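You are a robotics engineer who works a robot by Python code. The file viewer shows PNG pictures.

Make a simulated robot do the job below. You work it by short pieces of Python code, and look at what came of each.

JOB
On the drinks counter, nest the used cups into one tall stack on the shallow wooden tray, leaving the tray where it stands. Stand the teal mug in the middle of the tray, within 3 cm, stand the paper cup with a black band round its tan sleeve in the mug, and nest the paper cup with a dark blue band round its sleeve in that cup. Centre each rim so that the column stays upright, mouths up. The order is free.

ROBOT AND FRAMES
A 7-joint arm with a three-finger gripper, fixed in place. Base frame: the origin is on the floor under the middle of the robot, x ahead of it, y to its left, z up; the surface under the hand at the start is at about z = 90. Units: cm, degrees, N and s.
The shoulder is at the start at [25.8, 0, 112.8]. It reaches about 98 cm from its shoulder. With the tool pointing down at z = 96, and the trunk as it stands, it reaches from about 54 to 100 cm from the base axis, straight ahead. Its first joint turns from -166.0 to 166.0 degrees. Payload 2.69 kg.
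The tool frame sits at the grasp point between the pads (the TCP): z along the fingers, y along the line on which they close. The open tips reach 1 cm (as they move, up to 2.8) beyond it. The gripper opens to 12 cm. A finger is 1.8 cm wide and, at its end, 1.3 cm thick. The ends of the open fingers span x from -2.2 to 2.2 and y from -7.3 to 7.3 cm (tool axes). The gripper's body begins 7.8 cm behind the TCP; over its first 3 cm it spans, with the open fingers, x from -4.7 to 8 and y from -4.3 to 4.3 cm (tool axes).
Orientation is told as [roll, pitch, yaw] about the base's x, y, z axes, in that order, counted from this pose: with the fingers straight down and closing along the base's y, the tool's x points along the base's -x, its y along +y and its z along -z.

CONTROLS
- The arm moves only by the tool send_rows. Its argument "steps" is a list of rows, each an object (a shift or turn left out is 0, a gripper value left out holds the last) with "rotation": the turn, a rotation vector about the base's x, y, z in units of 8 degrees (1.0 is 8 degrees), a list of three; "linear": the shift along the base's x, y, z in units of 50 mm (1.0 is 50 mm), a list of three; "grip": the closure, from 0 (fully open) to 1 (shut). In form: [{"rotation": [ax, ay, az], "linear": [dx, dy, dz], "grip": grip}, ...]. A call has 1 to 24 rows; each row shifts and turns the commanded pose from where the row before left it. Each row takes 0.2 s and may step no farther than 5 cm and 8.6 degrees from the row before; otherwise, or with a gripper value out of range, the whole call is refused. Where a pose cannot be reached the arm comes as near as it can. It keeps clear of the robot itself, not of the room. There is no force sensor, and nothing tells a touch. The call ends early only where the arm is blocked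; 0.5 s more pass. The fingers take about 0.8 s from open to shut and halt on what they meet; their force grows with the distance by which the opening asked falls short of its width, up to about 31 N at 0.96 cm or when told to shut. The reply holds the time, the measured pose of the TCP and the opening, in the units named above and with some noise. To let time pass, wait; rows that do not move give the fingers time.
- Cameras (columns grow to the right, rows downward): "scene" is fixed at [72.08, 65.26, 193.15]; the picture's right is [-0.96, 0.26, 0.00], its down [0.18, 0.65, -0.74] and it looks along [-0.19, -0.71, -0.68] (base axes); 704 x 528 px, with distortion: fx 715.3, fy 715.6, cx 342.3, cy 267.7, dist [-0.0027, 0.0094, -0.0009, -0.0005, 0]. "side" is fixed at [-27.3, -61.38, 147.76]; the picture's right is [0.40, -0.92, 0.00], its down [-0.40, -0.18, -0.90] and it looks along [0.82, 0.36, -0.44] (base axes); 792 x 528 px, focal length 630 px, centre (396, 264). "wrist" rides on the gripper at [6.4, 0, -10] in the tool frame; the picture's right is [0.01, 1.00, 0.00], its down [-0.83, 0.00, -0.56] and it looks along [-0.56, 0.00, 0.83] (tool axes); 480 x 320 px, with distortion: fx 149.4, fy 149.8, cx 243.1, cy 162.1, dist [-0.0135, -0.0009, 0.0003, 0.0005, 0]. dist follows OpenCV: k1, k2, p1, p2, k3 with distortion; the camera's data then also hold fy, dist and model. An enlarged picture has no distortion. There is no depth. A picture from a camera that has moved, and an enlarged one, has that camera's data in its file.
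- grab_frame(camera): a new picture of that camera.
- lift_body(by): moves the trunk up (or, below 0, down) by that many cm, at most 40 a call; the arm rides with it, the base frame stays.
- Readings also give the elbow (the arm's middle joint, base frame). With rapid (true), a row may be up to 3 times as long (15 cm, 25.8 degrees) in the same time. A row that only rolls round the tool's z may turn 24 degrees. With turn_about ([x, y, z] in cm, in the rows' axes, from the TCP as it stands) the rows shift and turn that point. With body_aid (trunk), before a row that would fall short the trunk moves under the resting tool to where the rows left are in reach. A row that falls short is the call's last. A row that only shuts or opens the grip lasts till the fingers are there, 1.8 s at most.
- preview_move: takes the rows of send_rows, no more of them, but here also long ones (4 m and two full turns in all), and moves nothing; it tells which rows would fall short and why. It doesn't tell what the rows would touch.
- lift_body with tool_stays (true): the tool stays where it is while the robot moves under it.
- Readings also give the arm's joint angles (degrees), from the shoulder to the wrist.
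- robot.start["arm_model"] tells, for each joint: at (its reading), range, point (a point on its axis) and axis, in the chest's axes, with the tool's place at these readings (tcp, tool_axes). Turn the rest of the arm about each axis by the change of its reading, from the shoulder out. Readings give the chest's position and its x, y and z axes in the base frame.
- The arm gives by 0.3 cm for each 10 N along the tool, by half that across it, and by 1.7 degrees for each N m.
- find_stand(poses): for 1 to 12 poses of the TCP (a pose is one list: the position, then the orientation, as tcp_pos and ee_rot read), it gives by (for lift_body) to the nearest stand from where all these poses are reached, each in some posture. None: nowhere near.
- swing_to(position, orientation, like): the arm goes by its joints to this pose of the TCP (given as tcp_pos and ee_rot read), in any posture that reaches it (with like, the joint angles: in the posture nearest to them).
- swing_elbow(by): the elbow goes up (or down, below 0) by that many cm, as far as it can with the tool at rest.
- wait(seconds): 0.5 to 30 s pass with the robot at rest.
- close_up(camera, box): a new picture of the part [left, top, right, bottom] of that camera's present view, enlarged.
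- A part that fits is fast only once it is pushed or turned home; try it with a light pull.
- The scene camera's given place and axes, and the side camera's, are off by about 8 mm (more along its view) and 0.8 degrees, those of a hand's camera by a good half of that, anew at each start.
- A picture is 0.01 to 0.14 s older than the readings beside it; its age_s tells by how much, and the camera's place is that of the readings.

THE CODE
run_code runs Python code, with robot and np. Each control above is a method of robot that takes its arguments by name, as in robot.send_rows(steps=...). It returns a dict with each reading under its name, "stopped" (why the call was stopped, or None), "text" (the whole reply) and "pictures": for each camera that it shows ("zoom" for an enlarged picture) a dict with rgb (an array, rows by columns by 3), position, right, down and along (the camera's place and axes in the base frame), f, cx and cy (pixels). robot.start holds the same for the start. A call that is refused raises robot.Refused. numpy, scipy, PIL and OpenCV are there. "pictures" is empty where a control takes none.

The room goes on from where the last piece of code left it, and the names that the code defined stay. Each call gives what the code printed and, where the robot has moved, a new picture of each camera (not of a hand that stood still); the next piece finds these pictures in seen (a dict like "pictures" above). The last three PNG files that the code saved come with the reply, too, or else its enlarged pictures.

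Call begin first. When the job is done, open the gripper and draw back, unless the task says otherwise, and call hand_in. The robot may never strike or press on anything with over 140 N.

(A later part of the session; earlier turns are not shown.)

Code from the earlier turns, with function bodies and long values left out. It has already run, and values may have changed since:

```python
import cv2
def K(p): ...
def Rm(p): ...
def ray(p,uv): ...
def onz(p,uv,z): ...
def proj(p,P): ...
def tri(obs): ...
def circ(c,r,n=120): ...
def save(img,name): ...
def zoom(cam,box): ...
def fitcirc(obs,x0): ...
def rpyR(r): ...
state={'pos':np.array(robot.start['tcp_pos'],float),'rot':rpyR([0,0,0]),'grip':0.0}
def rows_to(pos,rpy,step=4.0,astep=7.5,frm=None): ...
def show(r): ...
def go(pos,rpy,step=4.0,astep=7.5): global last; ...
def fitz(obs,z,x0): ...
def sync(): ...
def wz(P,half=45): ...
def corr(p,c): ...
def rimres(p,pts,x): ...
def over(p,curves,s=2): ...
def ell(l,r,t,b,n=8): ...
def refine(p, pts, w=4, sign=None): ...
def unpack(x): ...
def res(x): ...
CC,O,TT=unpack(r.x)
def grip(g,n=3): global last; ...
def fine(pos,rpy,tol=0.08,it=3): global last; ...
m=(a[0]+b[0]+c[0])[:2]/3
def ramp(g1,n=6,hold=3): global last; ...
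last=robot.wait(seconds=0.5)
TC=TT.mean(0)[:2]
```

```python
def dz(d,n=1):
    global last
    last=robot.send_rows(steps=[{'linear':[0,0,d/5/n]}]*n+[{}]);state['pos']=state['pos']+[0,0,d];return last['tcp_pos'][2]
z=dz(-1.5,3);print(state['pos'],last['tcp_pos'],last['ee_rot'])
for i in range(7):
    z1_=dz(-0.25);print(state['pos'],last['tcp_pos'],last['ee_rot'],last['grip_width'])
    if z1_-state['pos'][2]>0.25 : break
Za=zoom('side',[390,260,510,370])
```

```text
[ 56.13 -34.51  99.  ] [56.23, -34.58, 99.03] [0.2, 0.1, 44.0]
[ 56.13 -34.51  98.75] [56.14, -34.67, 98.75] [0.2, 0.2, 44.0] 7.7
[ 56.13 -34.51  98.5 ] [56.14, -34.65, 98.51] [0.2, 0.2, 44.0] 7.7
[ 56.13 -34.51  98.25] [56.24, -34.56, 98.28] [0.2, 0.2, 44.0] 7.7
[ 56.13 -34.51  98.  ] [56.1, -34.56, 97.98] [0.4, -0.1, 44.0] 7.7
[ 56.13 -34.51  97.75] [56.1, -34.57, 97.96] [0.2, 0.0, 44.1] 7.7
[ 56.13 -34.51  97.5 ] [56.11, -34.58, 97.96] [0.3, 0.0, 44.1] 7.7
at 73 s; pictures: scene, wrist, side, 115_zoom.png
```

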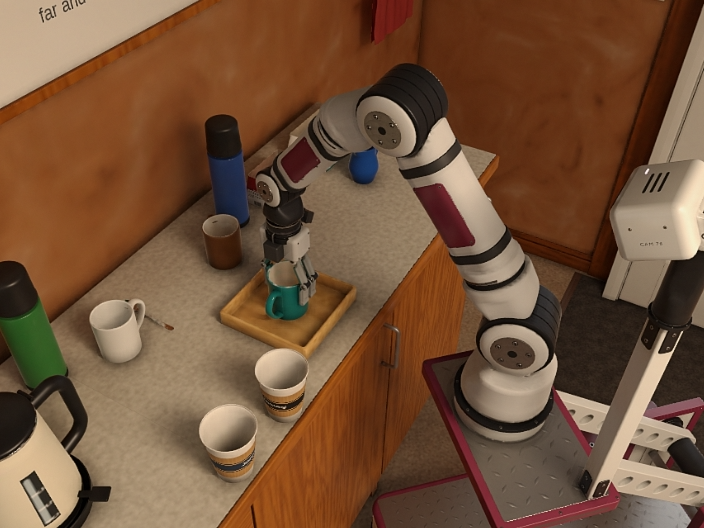

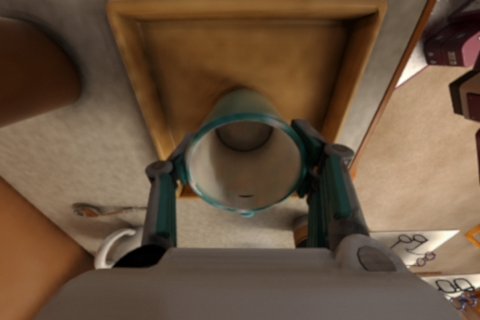

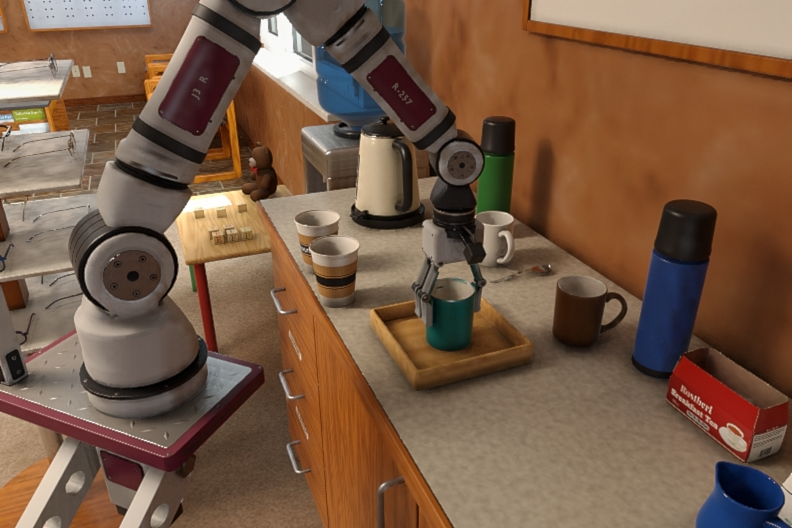

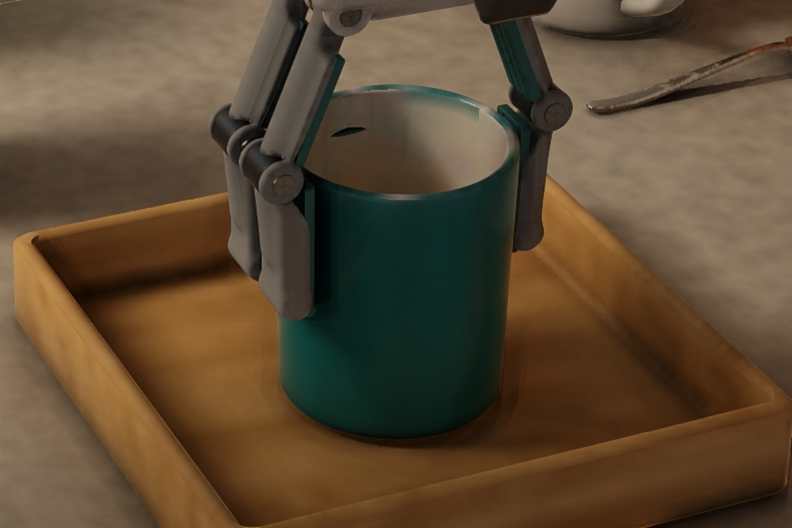

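```python
dz(0.35)
ramp(0.3,4,1);ramp(0.0,3,2)
go([TC[0],TC[1],110],[0,0,44],step=2)
last=robot.wait(seconds=0.5);show(last)
Wm3=wz([TC[0],TC[1],100.1],55)
Zd3=zoom('side',[390,260,510,370]);Zs3=zoom('scene',[235,245,340,335])
```

```text
t 74.9 tcp [56.08, -34.64, 97.91] rot [0.3, 0.0, 44.1] w 8.41 q [35.2, 27.6, -17.0, 114.1, 12.1, 40.3, -103.7] stopped None
t 76.7 tcp [56.08, -34.6, 97.91] rot [0.0, -0.3, 43.9] w 12.01 q [35.4, 27.4, -16.8, 114.4, 12.3, 39.9, -104.0] stopped None
t 78.7 tcp [56.13, -34.68, 110.1] rot [0.0, -0.3, 43.9] w 12.01 q [31.0, 17.2, -21.8, 106.6, 7.7, 57.5, -100.0] stopped None
t 79.2 tcp [56.12, -34.68, 110.08] rot [0.0, -0.3, 43.9] w 12.01 q [31.0, 17.3, -21.8, 106.6, 7.7, 57.5, -100.0] stopped None
at 79 s; pictures: scene, wrist, side, 123_zoom.png, 124_zoom.png, 125_zoom.png
```

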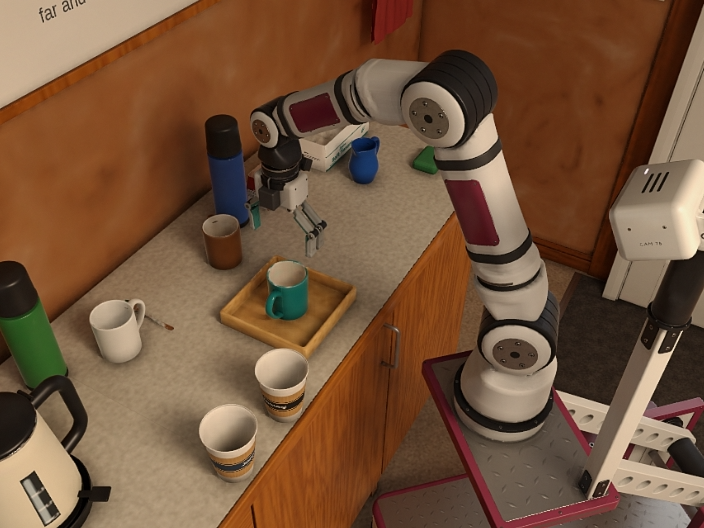

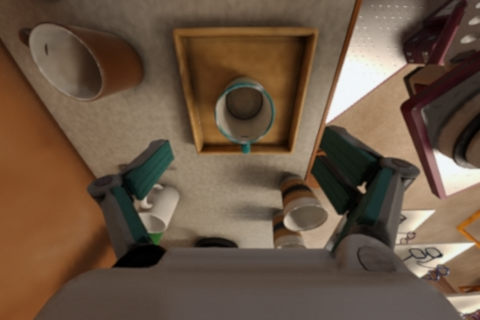

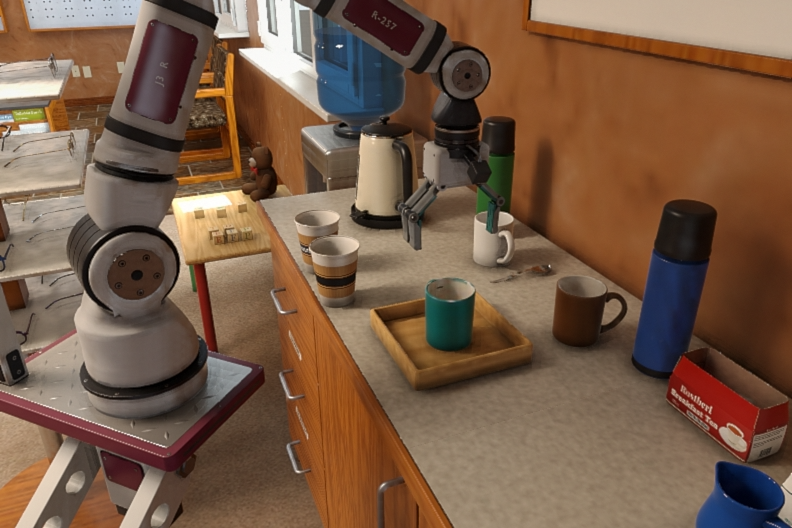

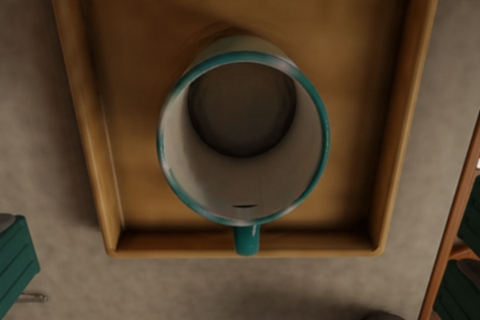

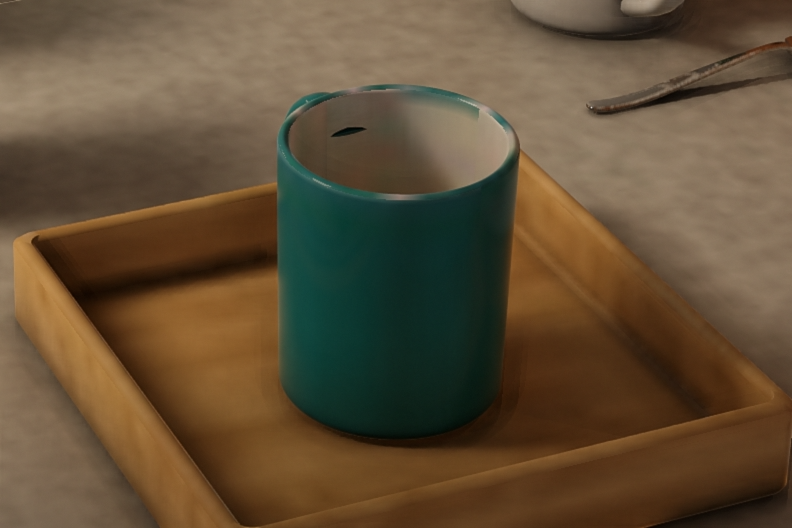

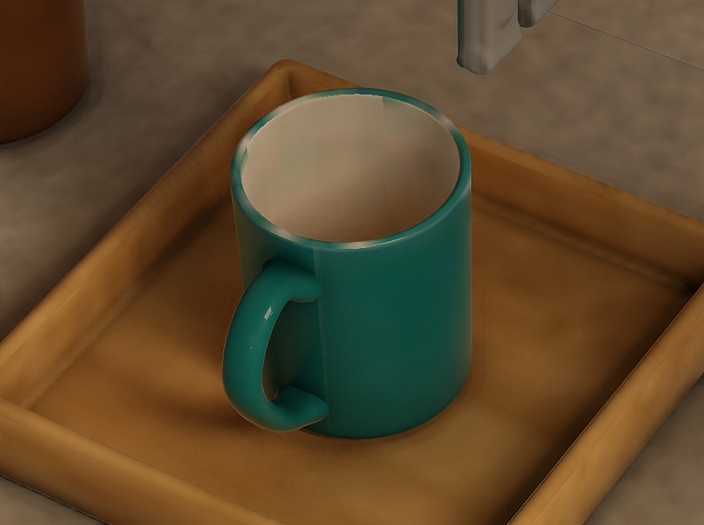

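```python
zr=100.1
a=fitz([(corr(Zd3,CC['d']),[(277,138),(520,148),(390,84),(400,201),(310,102),(480,102),(315,182),(485,184)])],zr,[56,-34,4])
b=fitz([(corr(Zs3,CC['s']),[(231,170),(472,166),(352,87),(352,250),(266,112),(437,110),(267,227),(437,225)])],zr,[56,-34,4])
c=fitz([(corr(Wm3,CC['w']),ell(157,330,51,227))],zr,[56,-34,4])
print(a,b,c)
MC=(a[0]+b[0]+2*c[0])[:2]/4;print('mug',MC,'tray',TC)
k=O[1].copy()
go([k[0],k[1],110],[0,0,44],step=3)
go([k[0],k[1],105],[0,0,44],step=2); fine([k[0],k[1],105],[0,0,44],tol=0.12)
w=wz([k[0],k[1],k[2]],70)
save(over(corr(w,CC['w']),[circ(k[:3],k[3],50)]),'o.png')
```

```text
(array([ 56.13, -34.69,   3.97]), np.float64(0.09)) (array([ 56.12, -34.68,   4.01]), np.float64(0.08)) (array([ 56.09, -34.66,   3.97]), np.float64(0.03))
mug [ 56.11 -34.67] tray [ 56.13 -34.51]
t 81.3 tcp [61.78, -11.15, 110.32] rot [0.0, 0.0, 43.9] w 12.01 q [7.6, 5.1, -10.2, 121.4, 1.1, 53.5, -62.3] stopped None
t 82.3 tcp [62.11, -10.93, 104.99] rot [0.1, -0.1, 44.0] w 12.01 q [8.0, 10.1, -9.8, 125.2, 2.7, 44.8, -63.6] stopped None
t 82.8 tcp [62.14, -10.99, 105.09] rot [0.0, -0.2, 44.0] w 12.01 q [8.0, 10.0, -9.9, 125.2, 2.7, 44.8, -63.6] stopped None
at 83 s; pictures: scene, wrist, side, o.png
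```

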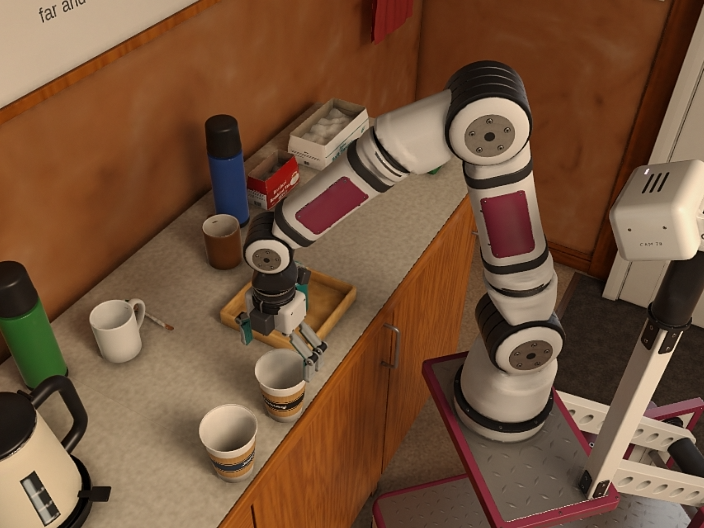

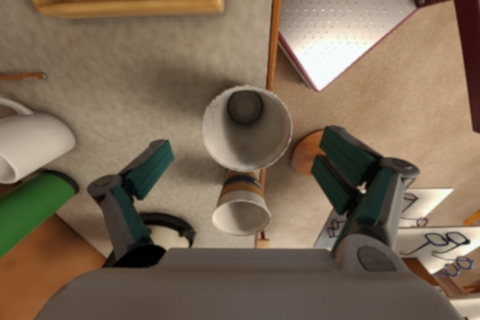

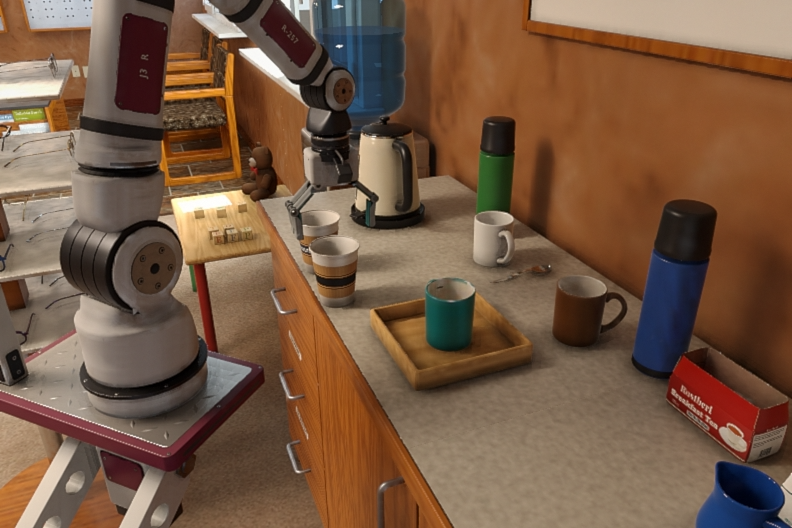

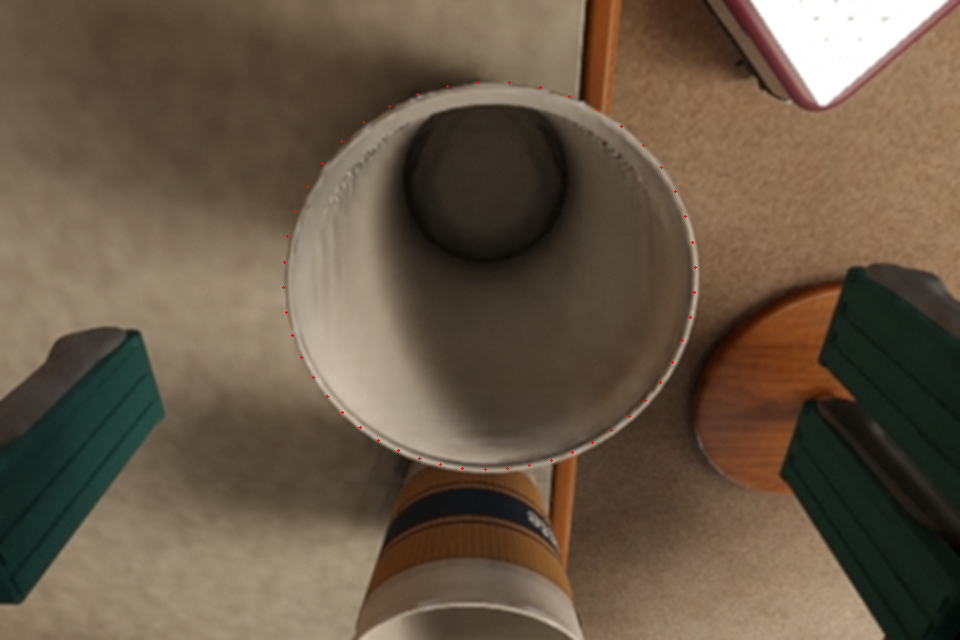

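```python
go([k[0],k[1],100.9],[0,0,44],step=1.5); fine([k[0],k[1],100.9],[0,0,44],tol=0.1)
ramp(0.2,4,2)
Za=zoom('side',[275,190,395,320]);Zb=zoom('scene',[225,320,345,430])
```

```text
t 83.7 tcp [61.95, -11.17, 100.97] rot [0.0, -0.2, 44.0] w 12.01 q [8.9, 14.5, -9.4, 127.9, 4.1, 37.7, -65.2] stopped None
t 87.1 tcp [61.87, -10.97, 100.92] rot [-0.2, 0.3, 43.9] w 12.01 q [8.2, 14.4, -9.5, 128.3, 3.3, 37.5, -64.0] stopped None
t 88.7 tcp [61.83, -10.92, 100.92] rot [-0.3, -0.3, 44.1] w 9.56 q [8.6, 14.2, -9.3, 128.6, 3.9, 37.1, -64.7] stopped None
at 89 s; pictures: scene, wrist, side, 141_zoom.png, 142_zoom.png
```

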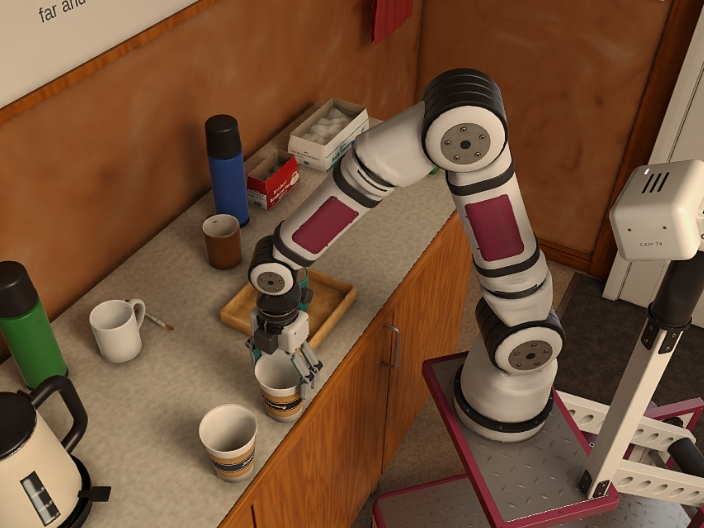

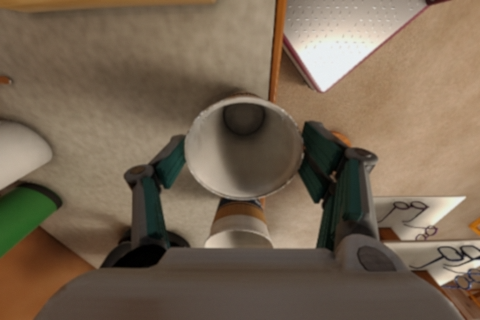

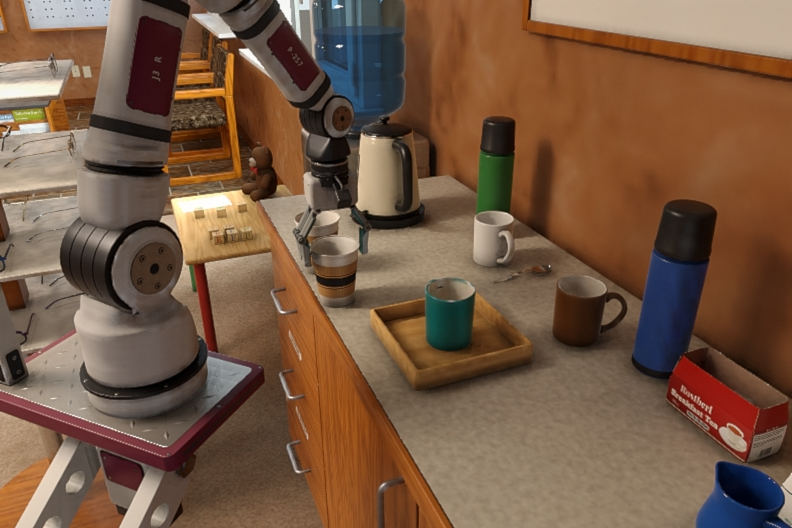

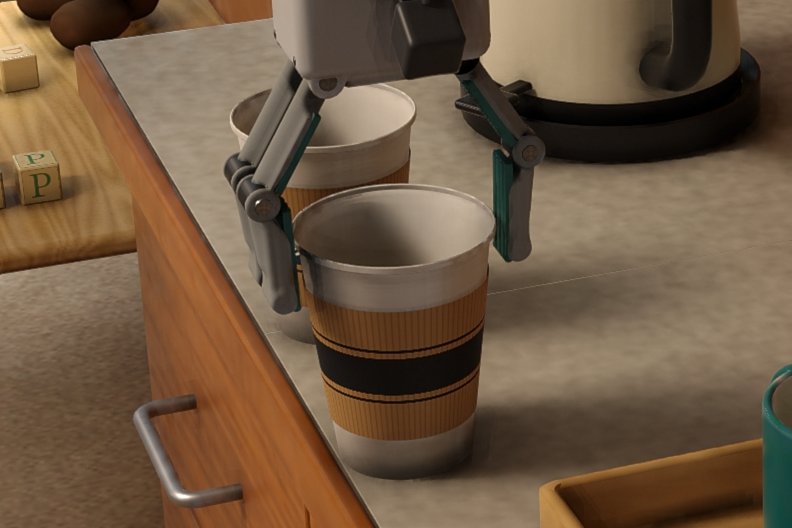

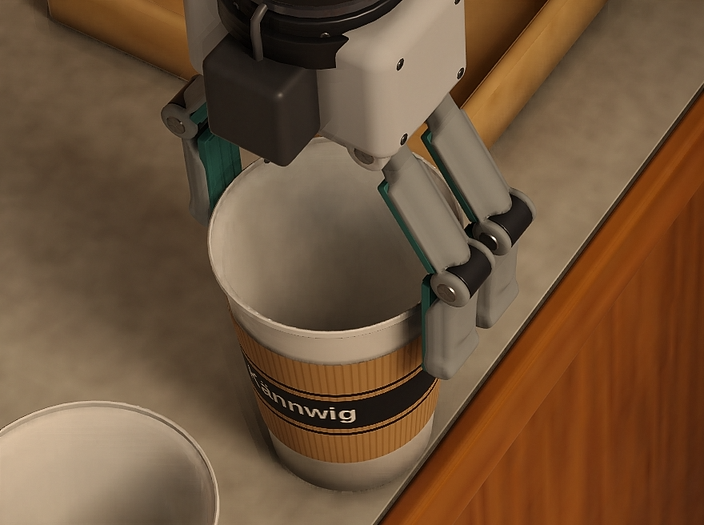

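```python
last=robot.send_rows(steps=[{'linear':[0.15/5,0,0]},{}]);show(last)
ramp(1-9.2/12,1,1)
ramp(1-8.8/12,1,3)
Wk0=wz([k[0],k[1],k[2]],70)
Za=zoom('side',[275,190,395,320])
```

```text
t 89.2 tcp [62.11, -10.94, 100.8] rot [-0.3, -0.3, 44.1] w 9.56 q [8.7, 14.5, -9.3, 128.3, 4.0, 37.1, -64.9] stopped None
t 89.8 tcp [62.09, -10.91, 100.83] rot [-0.2, -0.2, 44.1] w 9.24 q [8.7, 14.4, -9.3, 128.3, 4.0, 37.1, -64.8] stopped None
t 91.0 tcp [62.12, -10.89, 100.79] rot [-0.2, -0.2, 44.1] w 8.77 q [8.6, 14.5, -9.2, 128.3, 4.0, 37.1, -64.8] stopped None
at 91 s; pictures: scene, wrist, side, 148_zoom.png, 149_zoom.png
```

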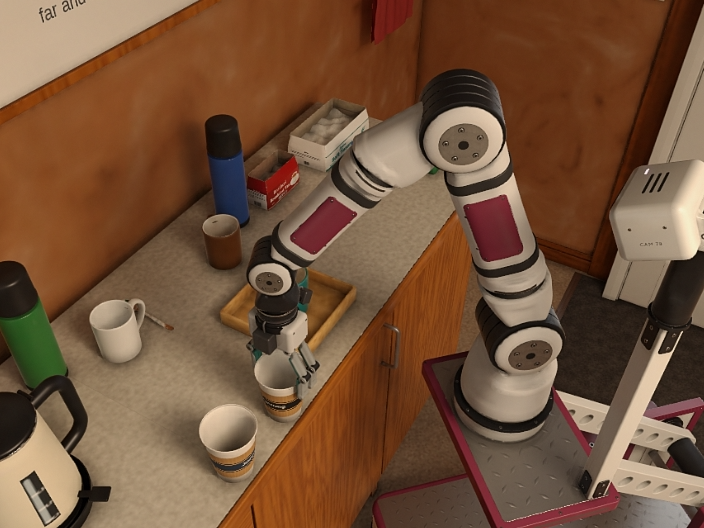

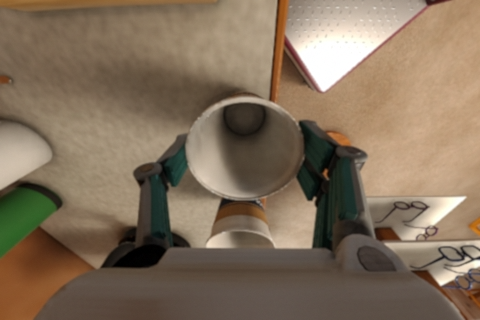

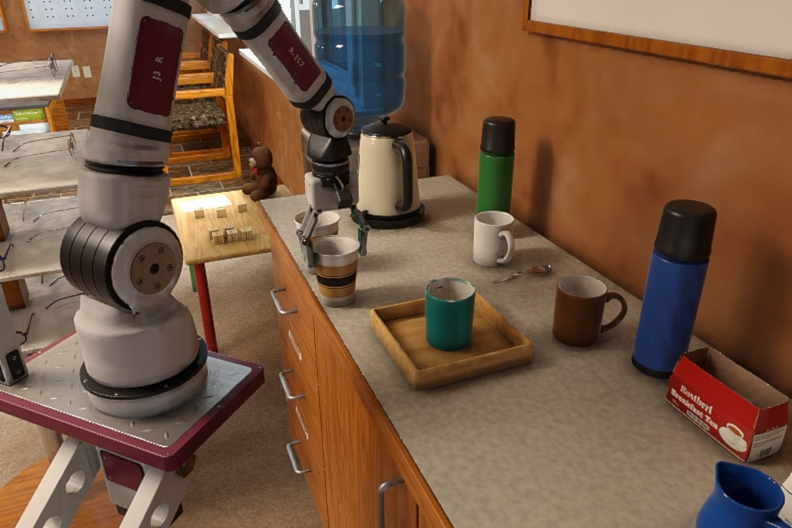

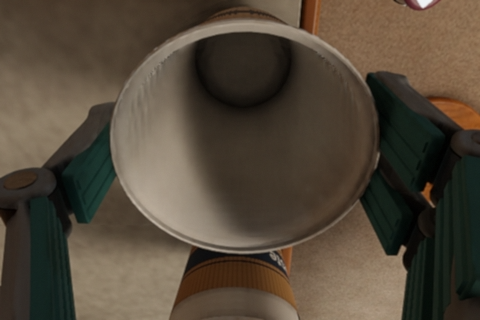

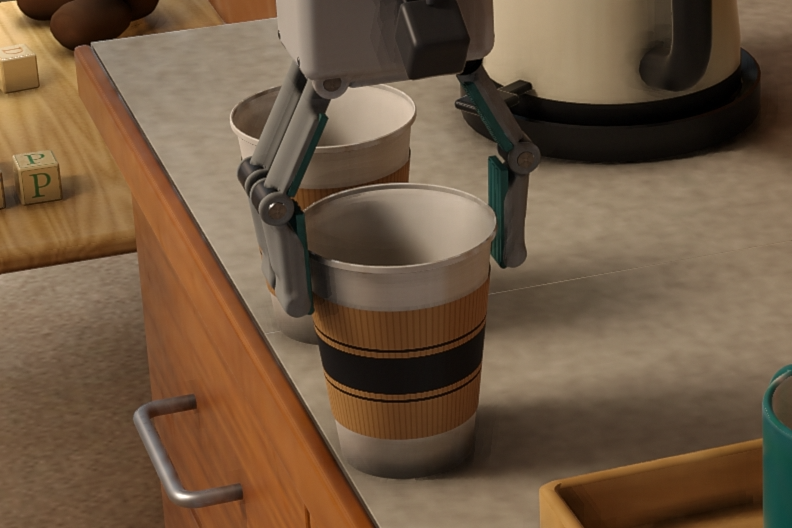

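```python
ramp(1-8.47/12,1,3)
Wk0=wz([k[0],k[1],k[2]],70)
Za=zoom('side',[275,190,395,320])
```

```text
t 92.2 tcp [62.04, -10.82, 100.88] rot [-0.2, -0.2, 44.1] w 8.53 q [8.6, 14.4, -9.3, 128.3, 3.9, 37.2, -64.7] stopped None
at 92 s; pictures: scene, wrist, side, 153_zoom.png, 154_zoom.png
```

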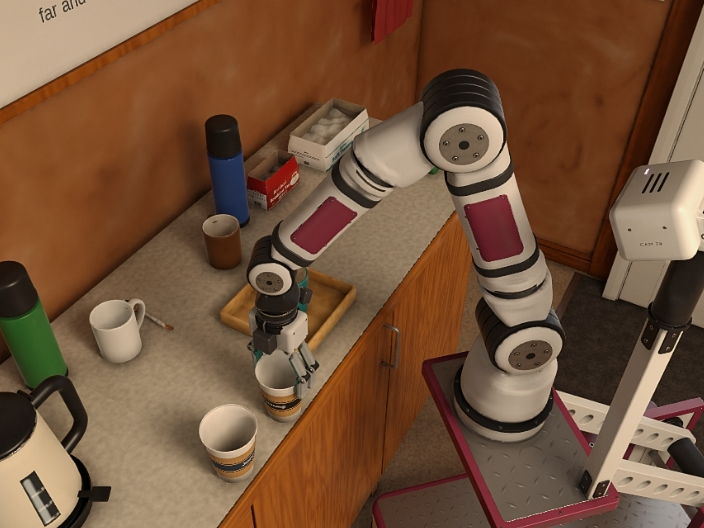

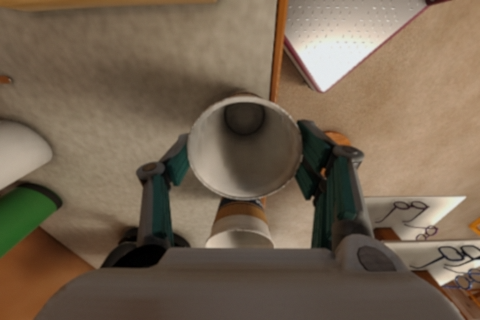

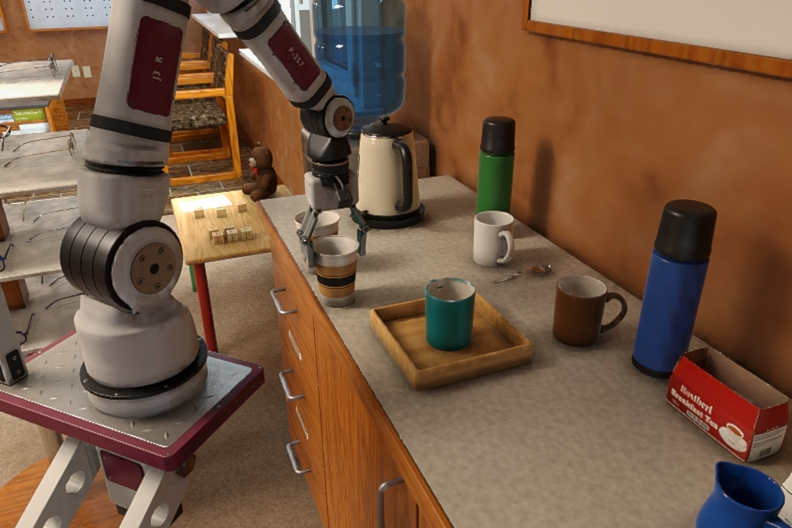

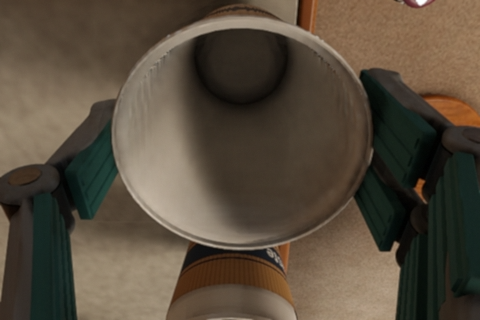

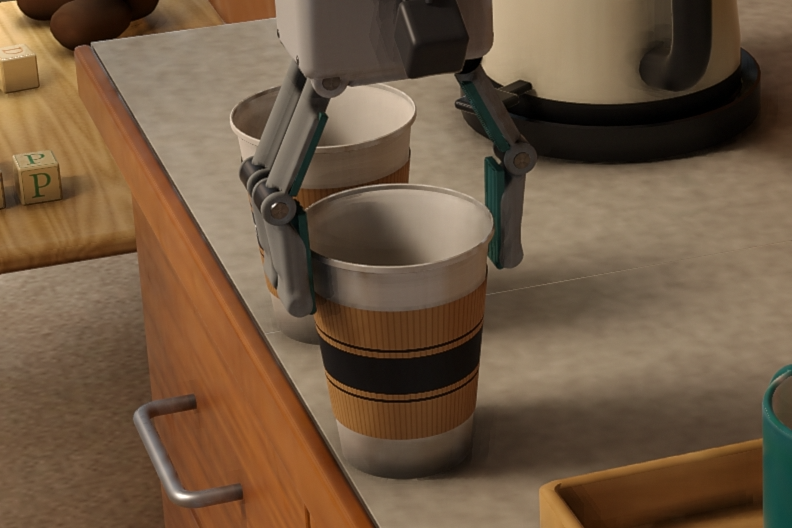

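```python
go([k[0],k[1],102.9],[0,0,44],step=0.7)
last=robot.wait(seconds=0.5);show(last)
Wk1b=wz(np.array(last['tcp_pos'])+[0,0,0.1],70)
Za=zoom('side',[275,190,395,320])
```

```text
t 93.3 tcp [62.03, -10.76, 102.71] rot [-0.2, -0.2, 44.1] w 8.53 q [8.2, 12.2, -9.4, 127.0, 3.2, 40.7, -63.8] stopped None
t 93.8 tcp [61.99, -10.75, 102.71] rot [-0.2, -0.2, 44.1] w 8.53 q [8.2, 12.2, -9.4, 127.0, 3.2, 40.7, -63.8] stopped None
at 94 s; pictures: scene, wrist, side, 159_zoom.png, 160_zoom.png
```

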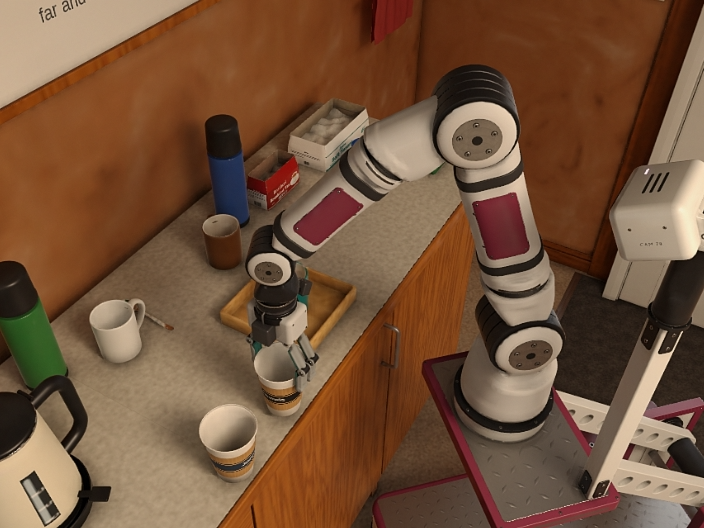

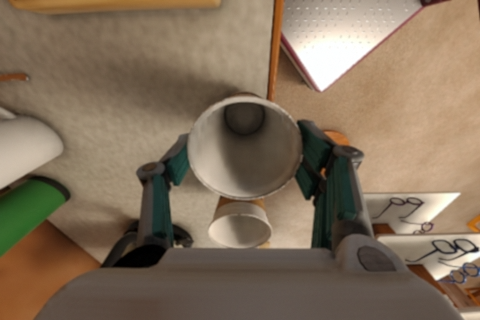

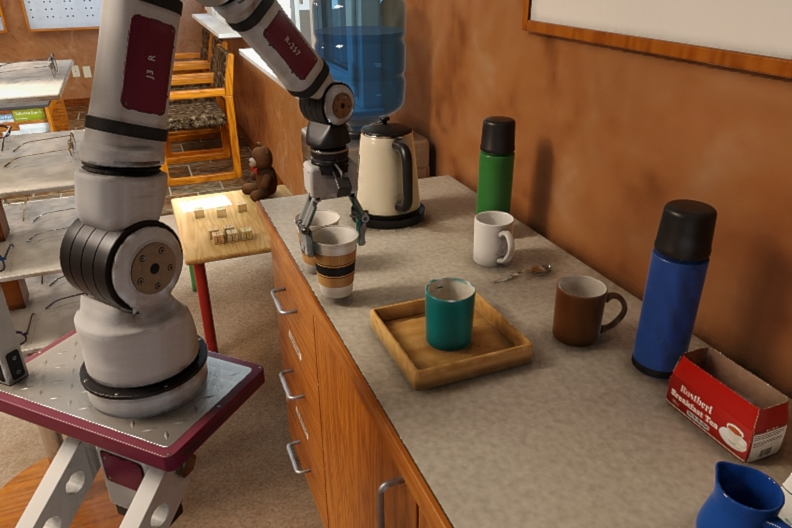

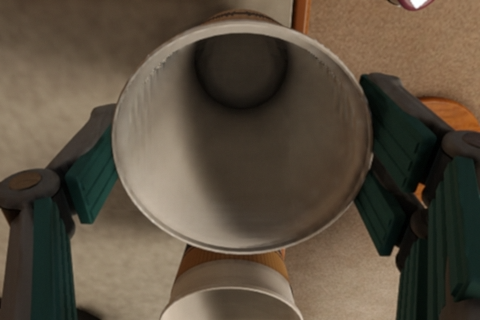

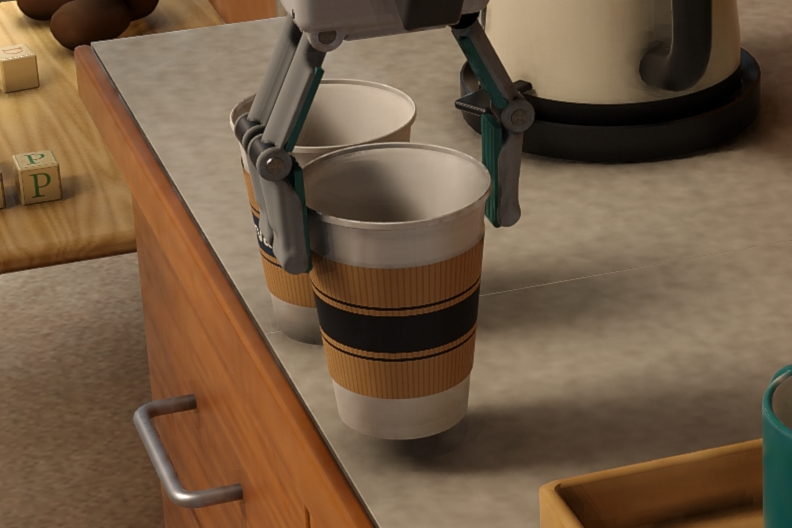

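```python
go([k[0],k[1],113.5],[0,0,44],step=1.5)
go([MC[0],MC[1],113.5],[0,0,44],step=1.8)
go([MC[0],MC[1],112.2],[0,0,44],step=0.7);fine([MC[0],MC[1],112.2],[0,0,44],tol=0.12,it=2)
last=robot.wait(seconds=0.5);show(last)
Za=zoom('side',[380,195,520,365]);Zb=zoom('scene',[225,200,345,330])
def cupover(Z,key,t,dzr):
    t=np.array(t)
    return over(corr(Z,CC[key]),[circ(t+[0,0,dzr],4.5,50),circ(t+[0,0,dzr-10.97],3.0,40),circ([MC[0],MC[1],100.1],3.96,40)])
save(cupover(Za,'d',last['tcp_pos'],0.09),'o1.png');save(cupover(Zb,'s',last['tcp_pos'],0.09),'o2.png')
```

```text
t 95.9 tcp [62.11, -10.79, 113.53] rot [-0.2, -0.2, 44.1] w 8.53 q [7.6, 3.0, -9.5, 117.9, 0.7, 58.8, -61.5] stopped None
t 99.2 tcp [56.17, -34.76, 113.33] rot [-0.2, 0.1, 44.0] w 8.53 q [30.5, 15.1, -22.2, 103.5, 6.3, 62.3, -98.9] stopped None
t 100.0 tcp [56.13, -34.82, 112.04] rot [-0.2, 0.1, 44.1] w 8.53 q [30.7, 16.0, -22.0, 104.9, 6.7, 60.2, -99.3] stopped None
t 102.1 tcp [56.22, -34.61, 112.19] rot [-0.3, 0.1, 43.5] w 8.53 q [30.3, 15.7, -22.0, 104.9, 6.5, 60.4, -98.3] stopped None
t 102.6 tcp [56.23, -34.63, 112.2] rot [-0.3, 0.2, 43.5] w 8.53 q [30.3, 15.7, -22.0, 104.9, 6.5, 60.4, -98.3] stopped None
at 103 s; pictures: scene, wrist, side, o1.png, o2.png
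```

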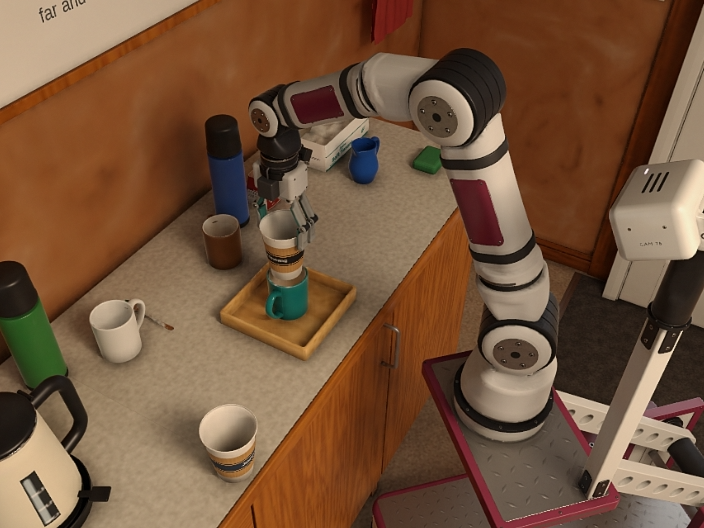

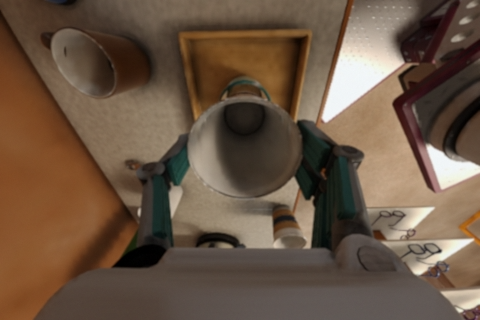

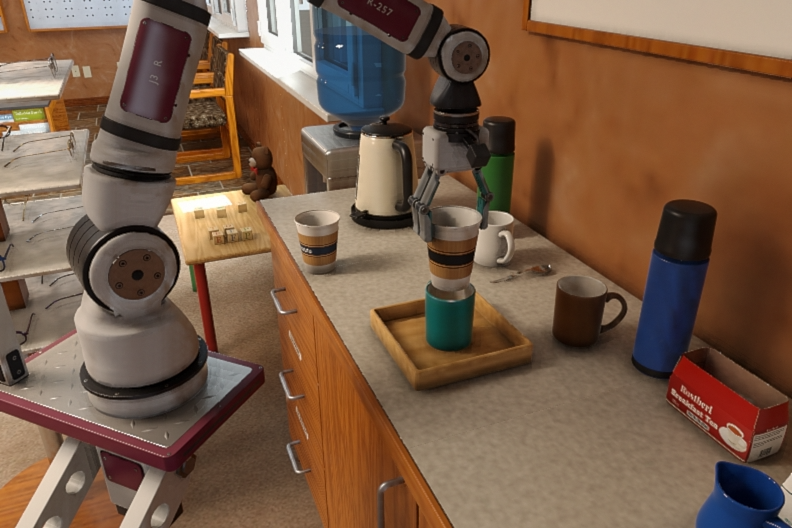

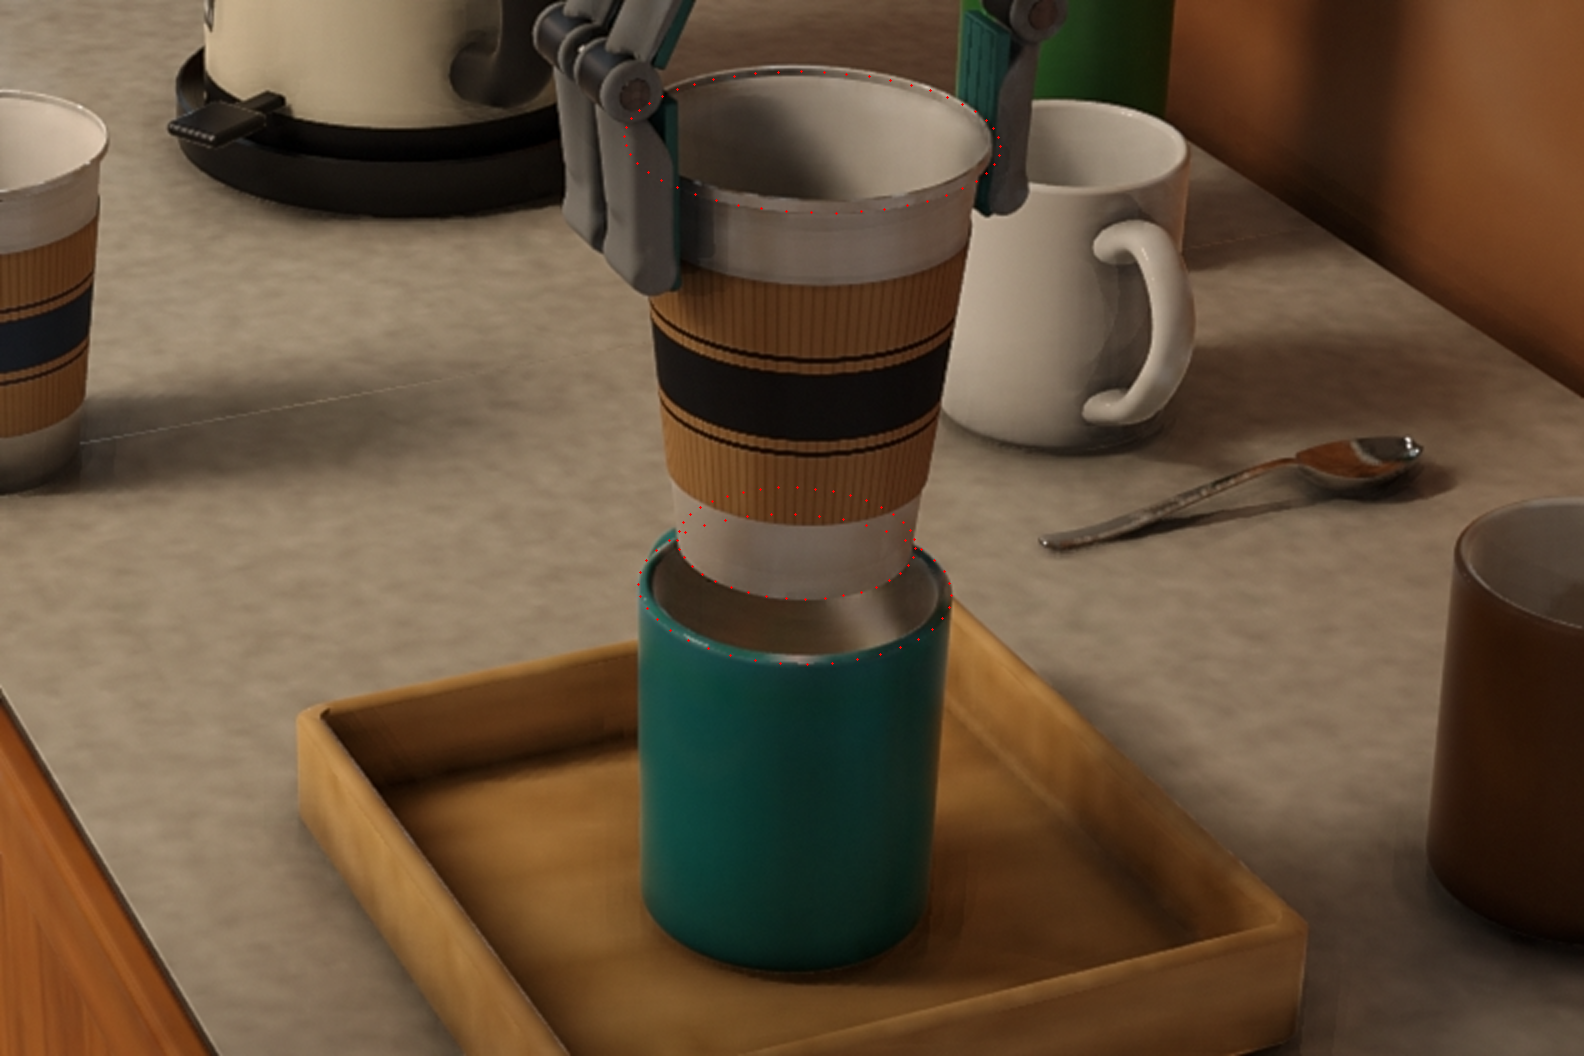

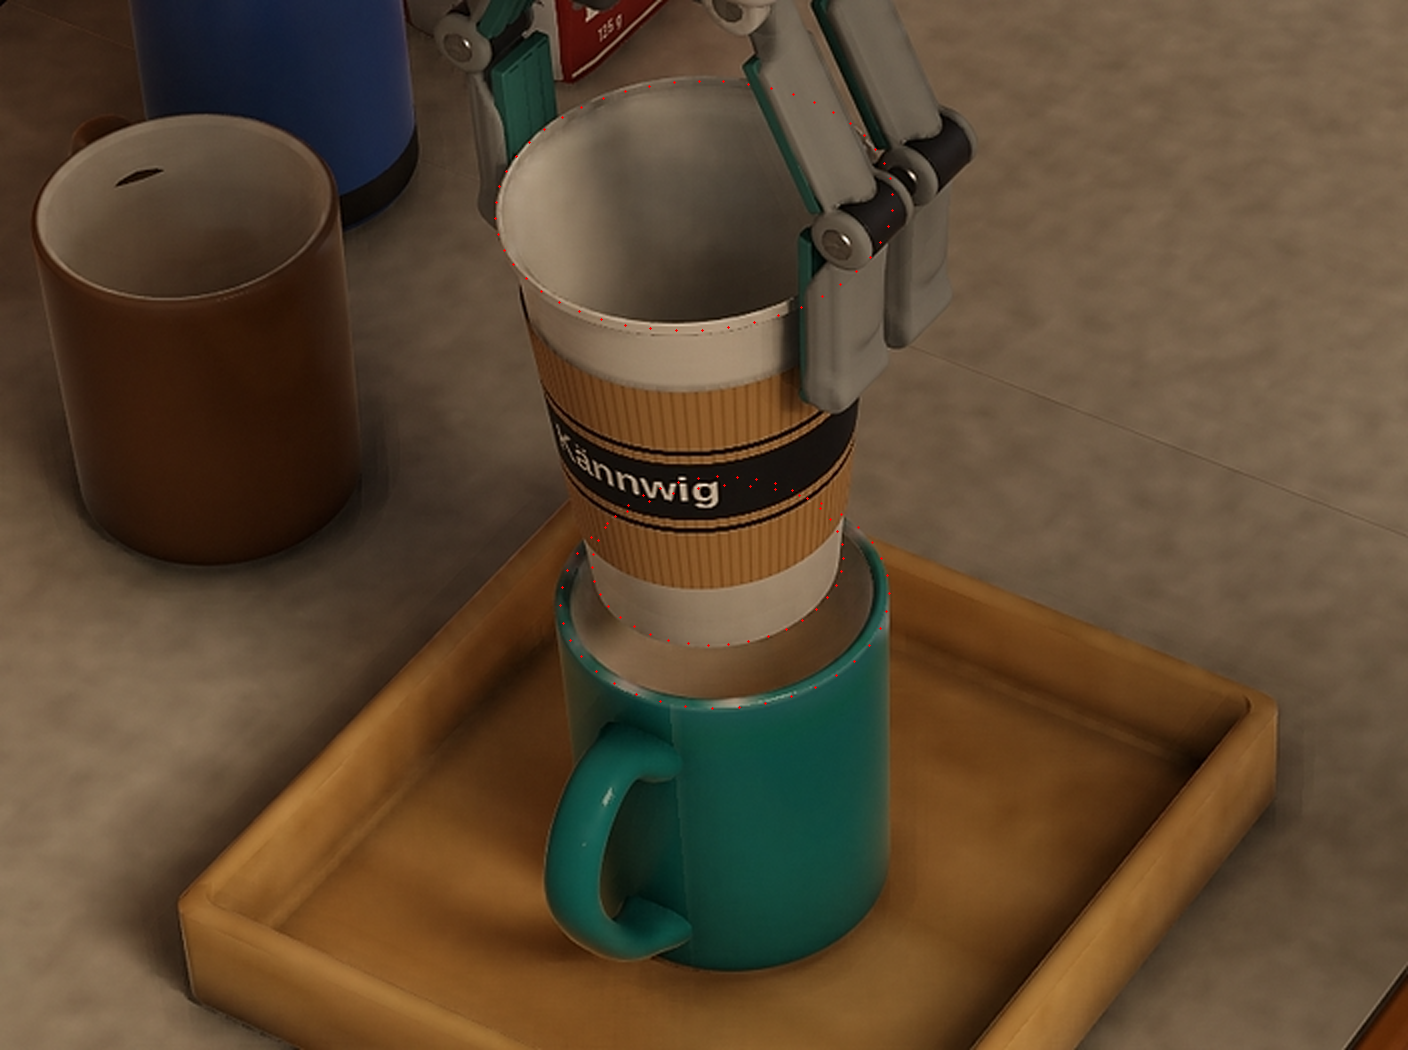

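```python
BOX=[390,190,510,365]
def track(prev,cur,P,hw=50,hh=22):
    u,v=proj(corr(prev,CC['d']),P)[0].astype(int)
    t=prev['rgb'][v-hh:v+hh,u-hw:u+hw].astype(np.float32);s=cur['rgb'][v-hh-10:v+hh+30,u-hw-8:u+hw+8].astype(np.float32)
    R=cv2.matchTemplate(s,t,cv2.TM_CCOEFF_NORMED);j,i=np.unravel_index(R.argmax(),R.shape)
    dj=0
    if 0<j<R.shape[0]-1: dj=0.5*(R[j-1,i]-R[j+1,i])/(R[j-1,i]-2*R[j,i]+R[j+1,i])
    sc=(proj(prev,np.array(P)-[0,0,1])-proj(prev,P))[0,1]
    return (j+dj-10)/sc,(i-8)/sc
front=np.array([-27.3,-61.38])-MC;front/=np.linalg.norm(front)
dz(-3.7,6);last=robot.wait(seconds=0.5);show(last)
prev=zoom('side',BOX);zp=last['tcp_pos'][2]
for i in range(7):
    dz(-0.3);last=robot.wait(seconds=0.5);cur=zoom('side',BOX);zc=last['tcp_pos'][2]
    d,l=track(prev,cur,[*(MC+4.2*front),zp-2.6])
    print(last['tcp_pos'],last['grip_width'],'hand',round(zp-zc,2),'cup',round(d,2),round(l,2))
    stop=d<0.45*(zp-zc) or (zp-zc)<0.08
    prev,zp=cur,zc
    if stop: break
save(cur['rgb'],'o1.png')
```

```text
t 104.9 tcp [56.04, -34.61, 108.45] rot [-0.3, 0.2, 43.5] w 8.53 q [31.1, 18.1, -21.4, 108.3, 7.8, 54.7, -99.6] stopped None
[56.0, -34.6, 108.22] 8.53 hand 0.23 cup 0.22 0.06
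[56.29, -34.58, 107.88] 8.53 hand 0.34 cup 0.21 -0.06
[56.15, -34.49, 107.75] 8.53 hand 0.13 cup 0.18 -0.06
[56.18, -34.58, 107.35] 8.53 hand 0.4 cup 0.38 0.0
[56.14, -34.54, 107.11] 8.53 hand 0.24 cup 0.08 -0.06
at 111 s; pictures: scene, wrist, side, o1.png
```

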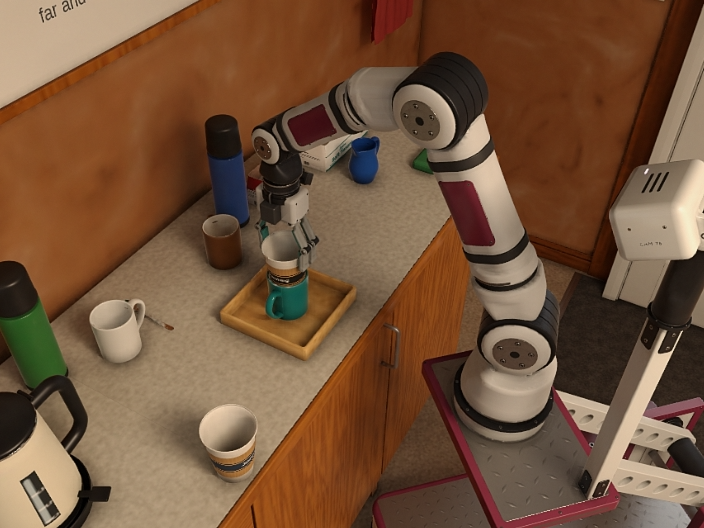

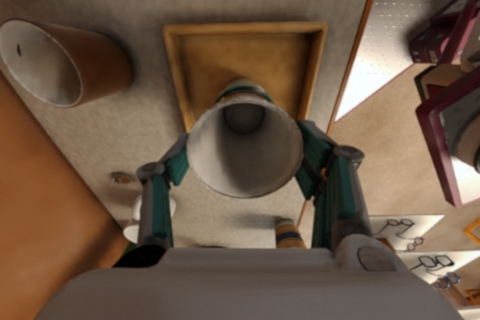

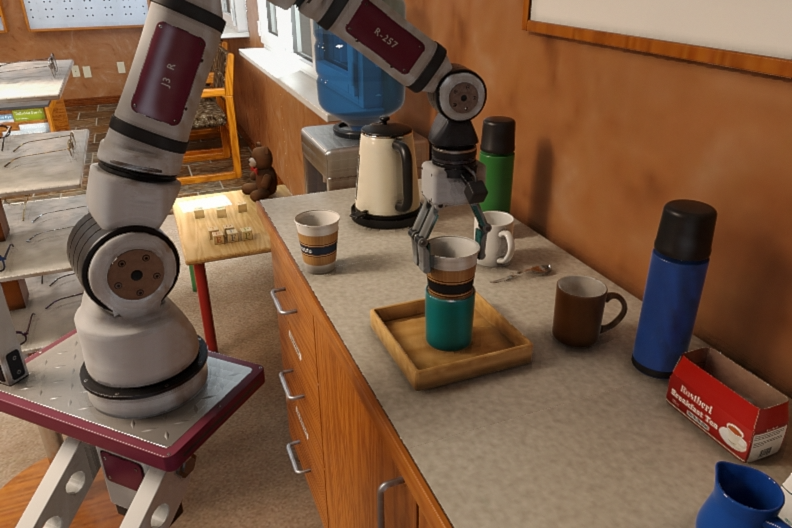

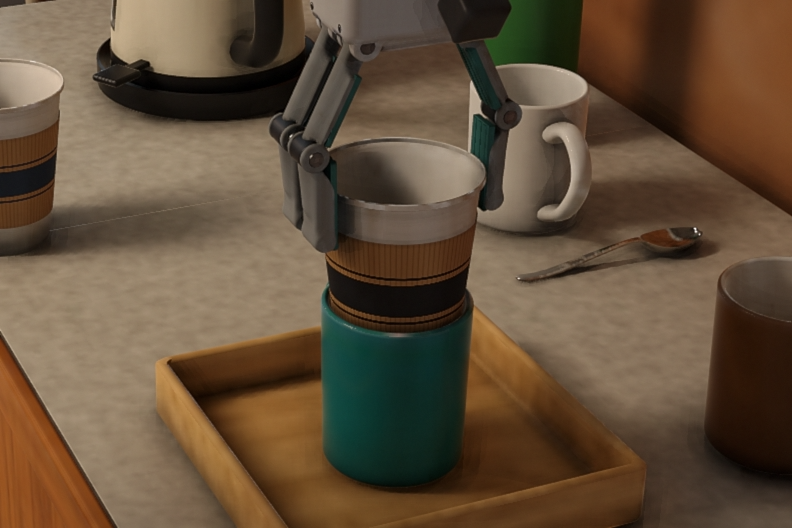

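```python
def step(d0=-0.25):
    global prev,zp,last
    dz(d0);last=robot.wait(seconds=0.5);cur=zoom('side',BOX);zc=last['tcp_pos'][2]
    d,l=track(prev,cur,[*(MC+4.2*front),zp-2.6])
    print(last['tcp_pos'],last['grip_width'],'hand',round(zp-zc,2),'cup',round(d,2),round(l,2))
    h=zp-zc;prev,zp=cur,zc
    return h,d
step()
Za=zoom('side',[400,225,500,325]);Zb=zoom('scene',[240,220,330,310])
```

```text
[56.11, -34.37, 106.9] 8.54 hand 0.21 cup 0.03 -0.06
at 112 s; pictures: scene, wrist, side, 194_zoom.png, 195_zoom.png, 196_zoom.png
```

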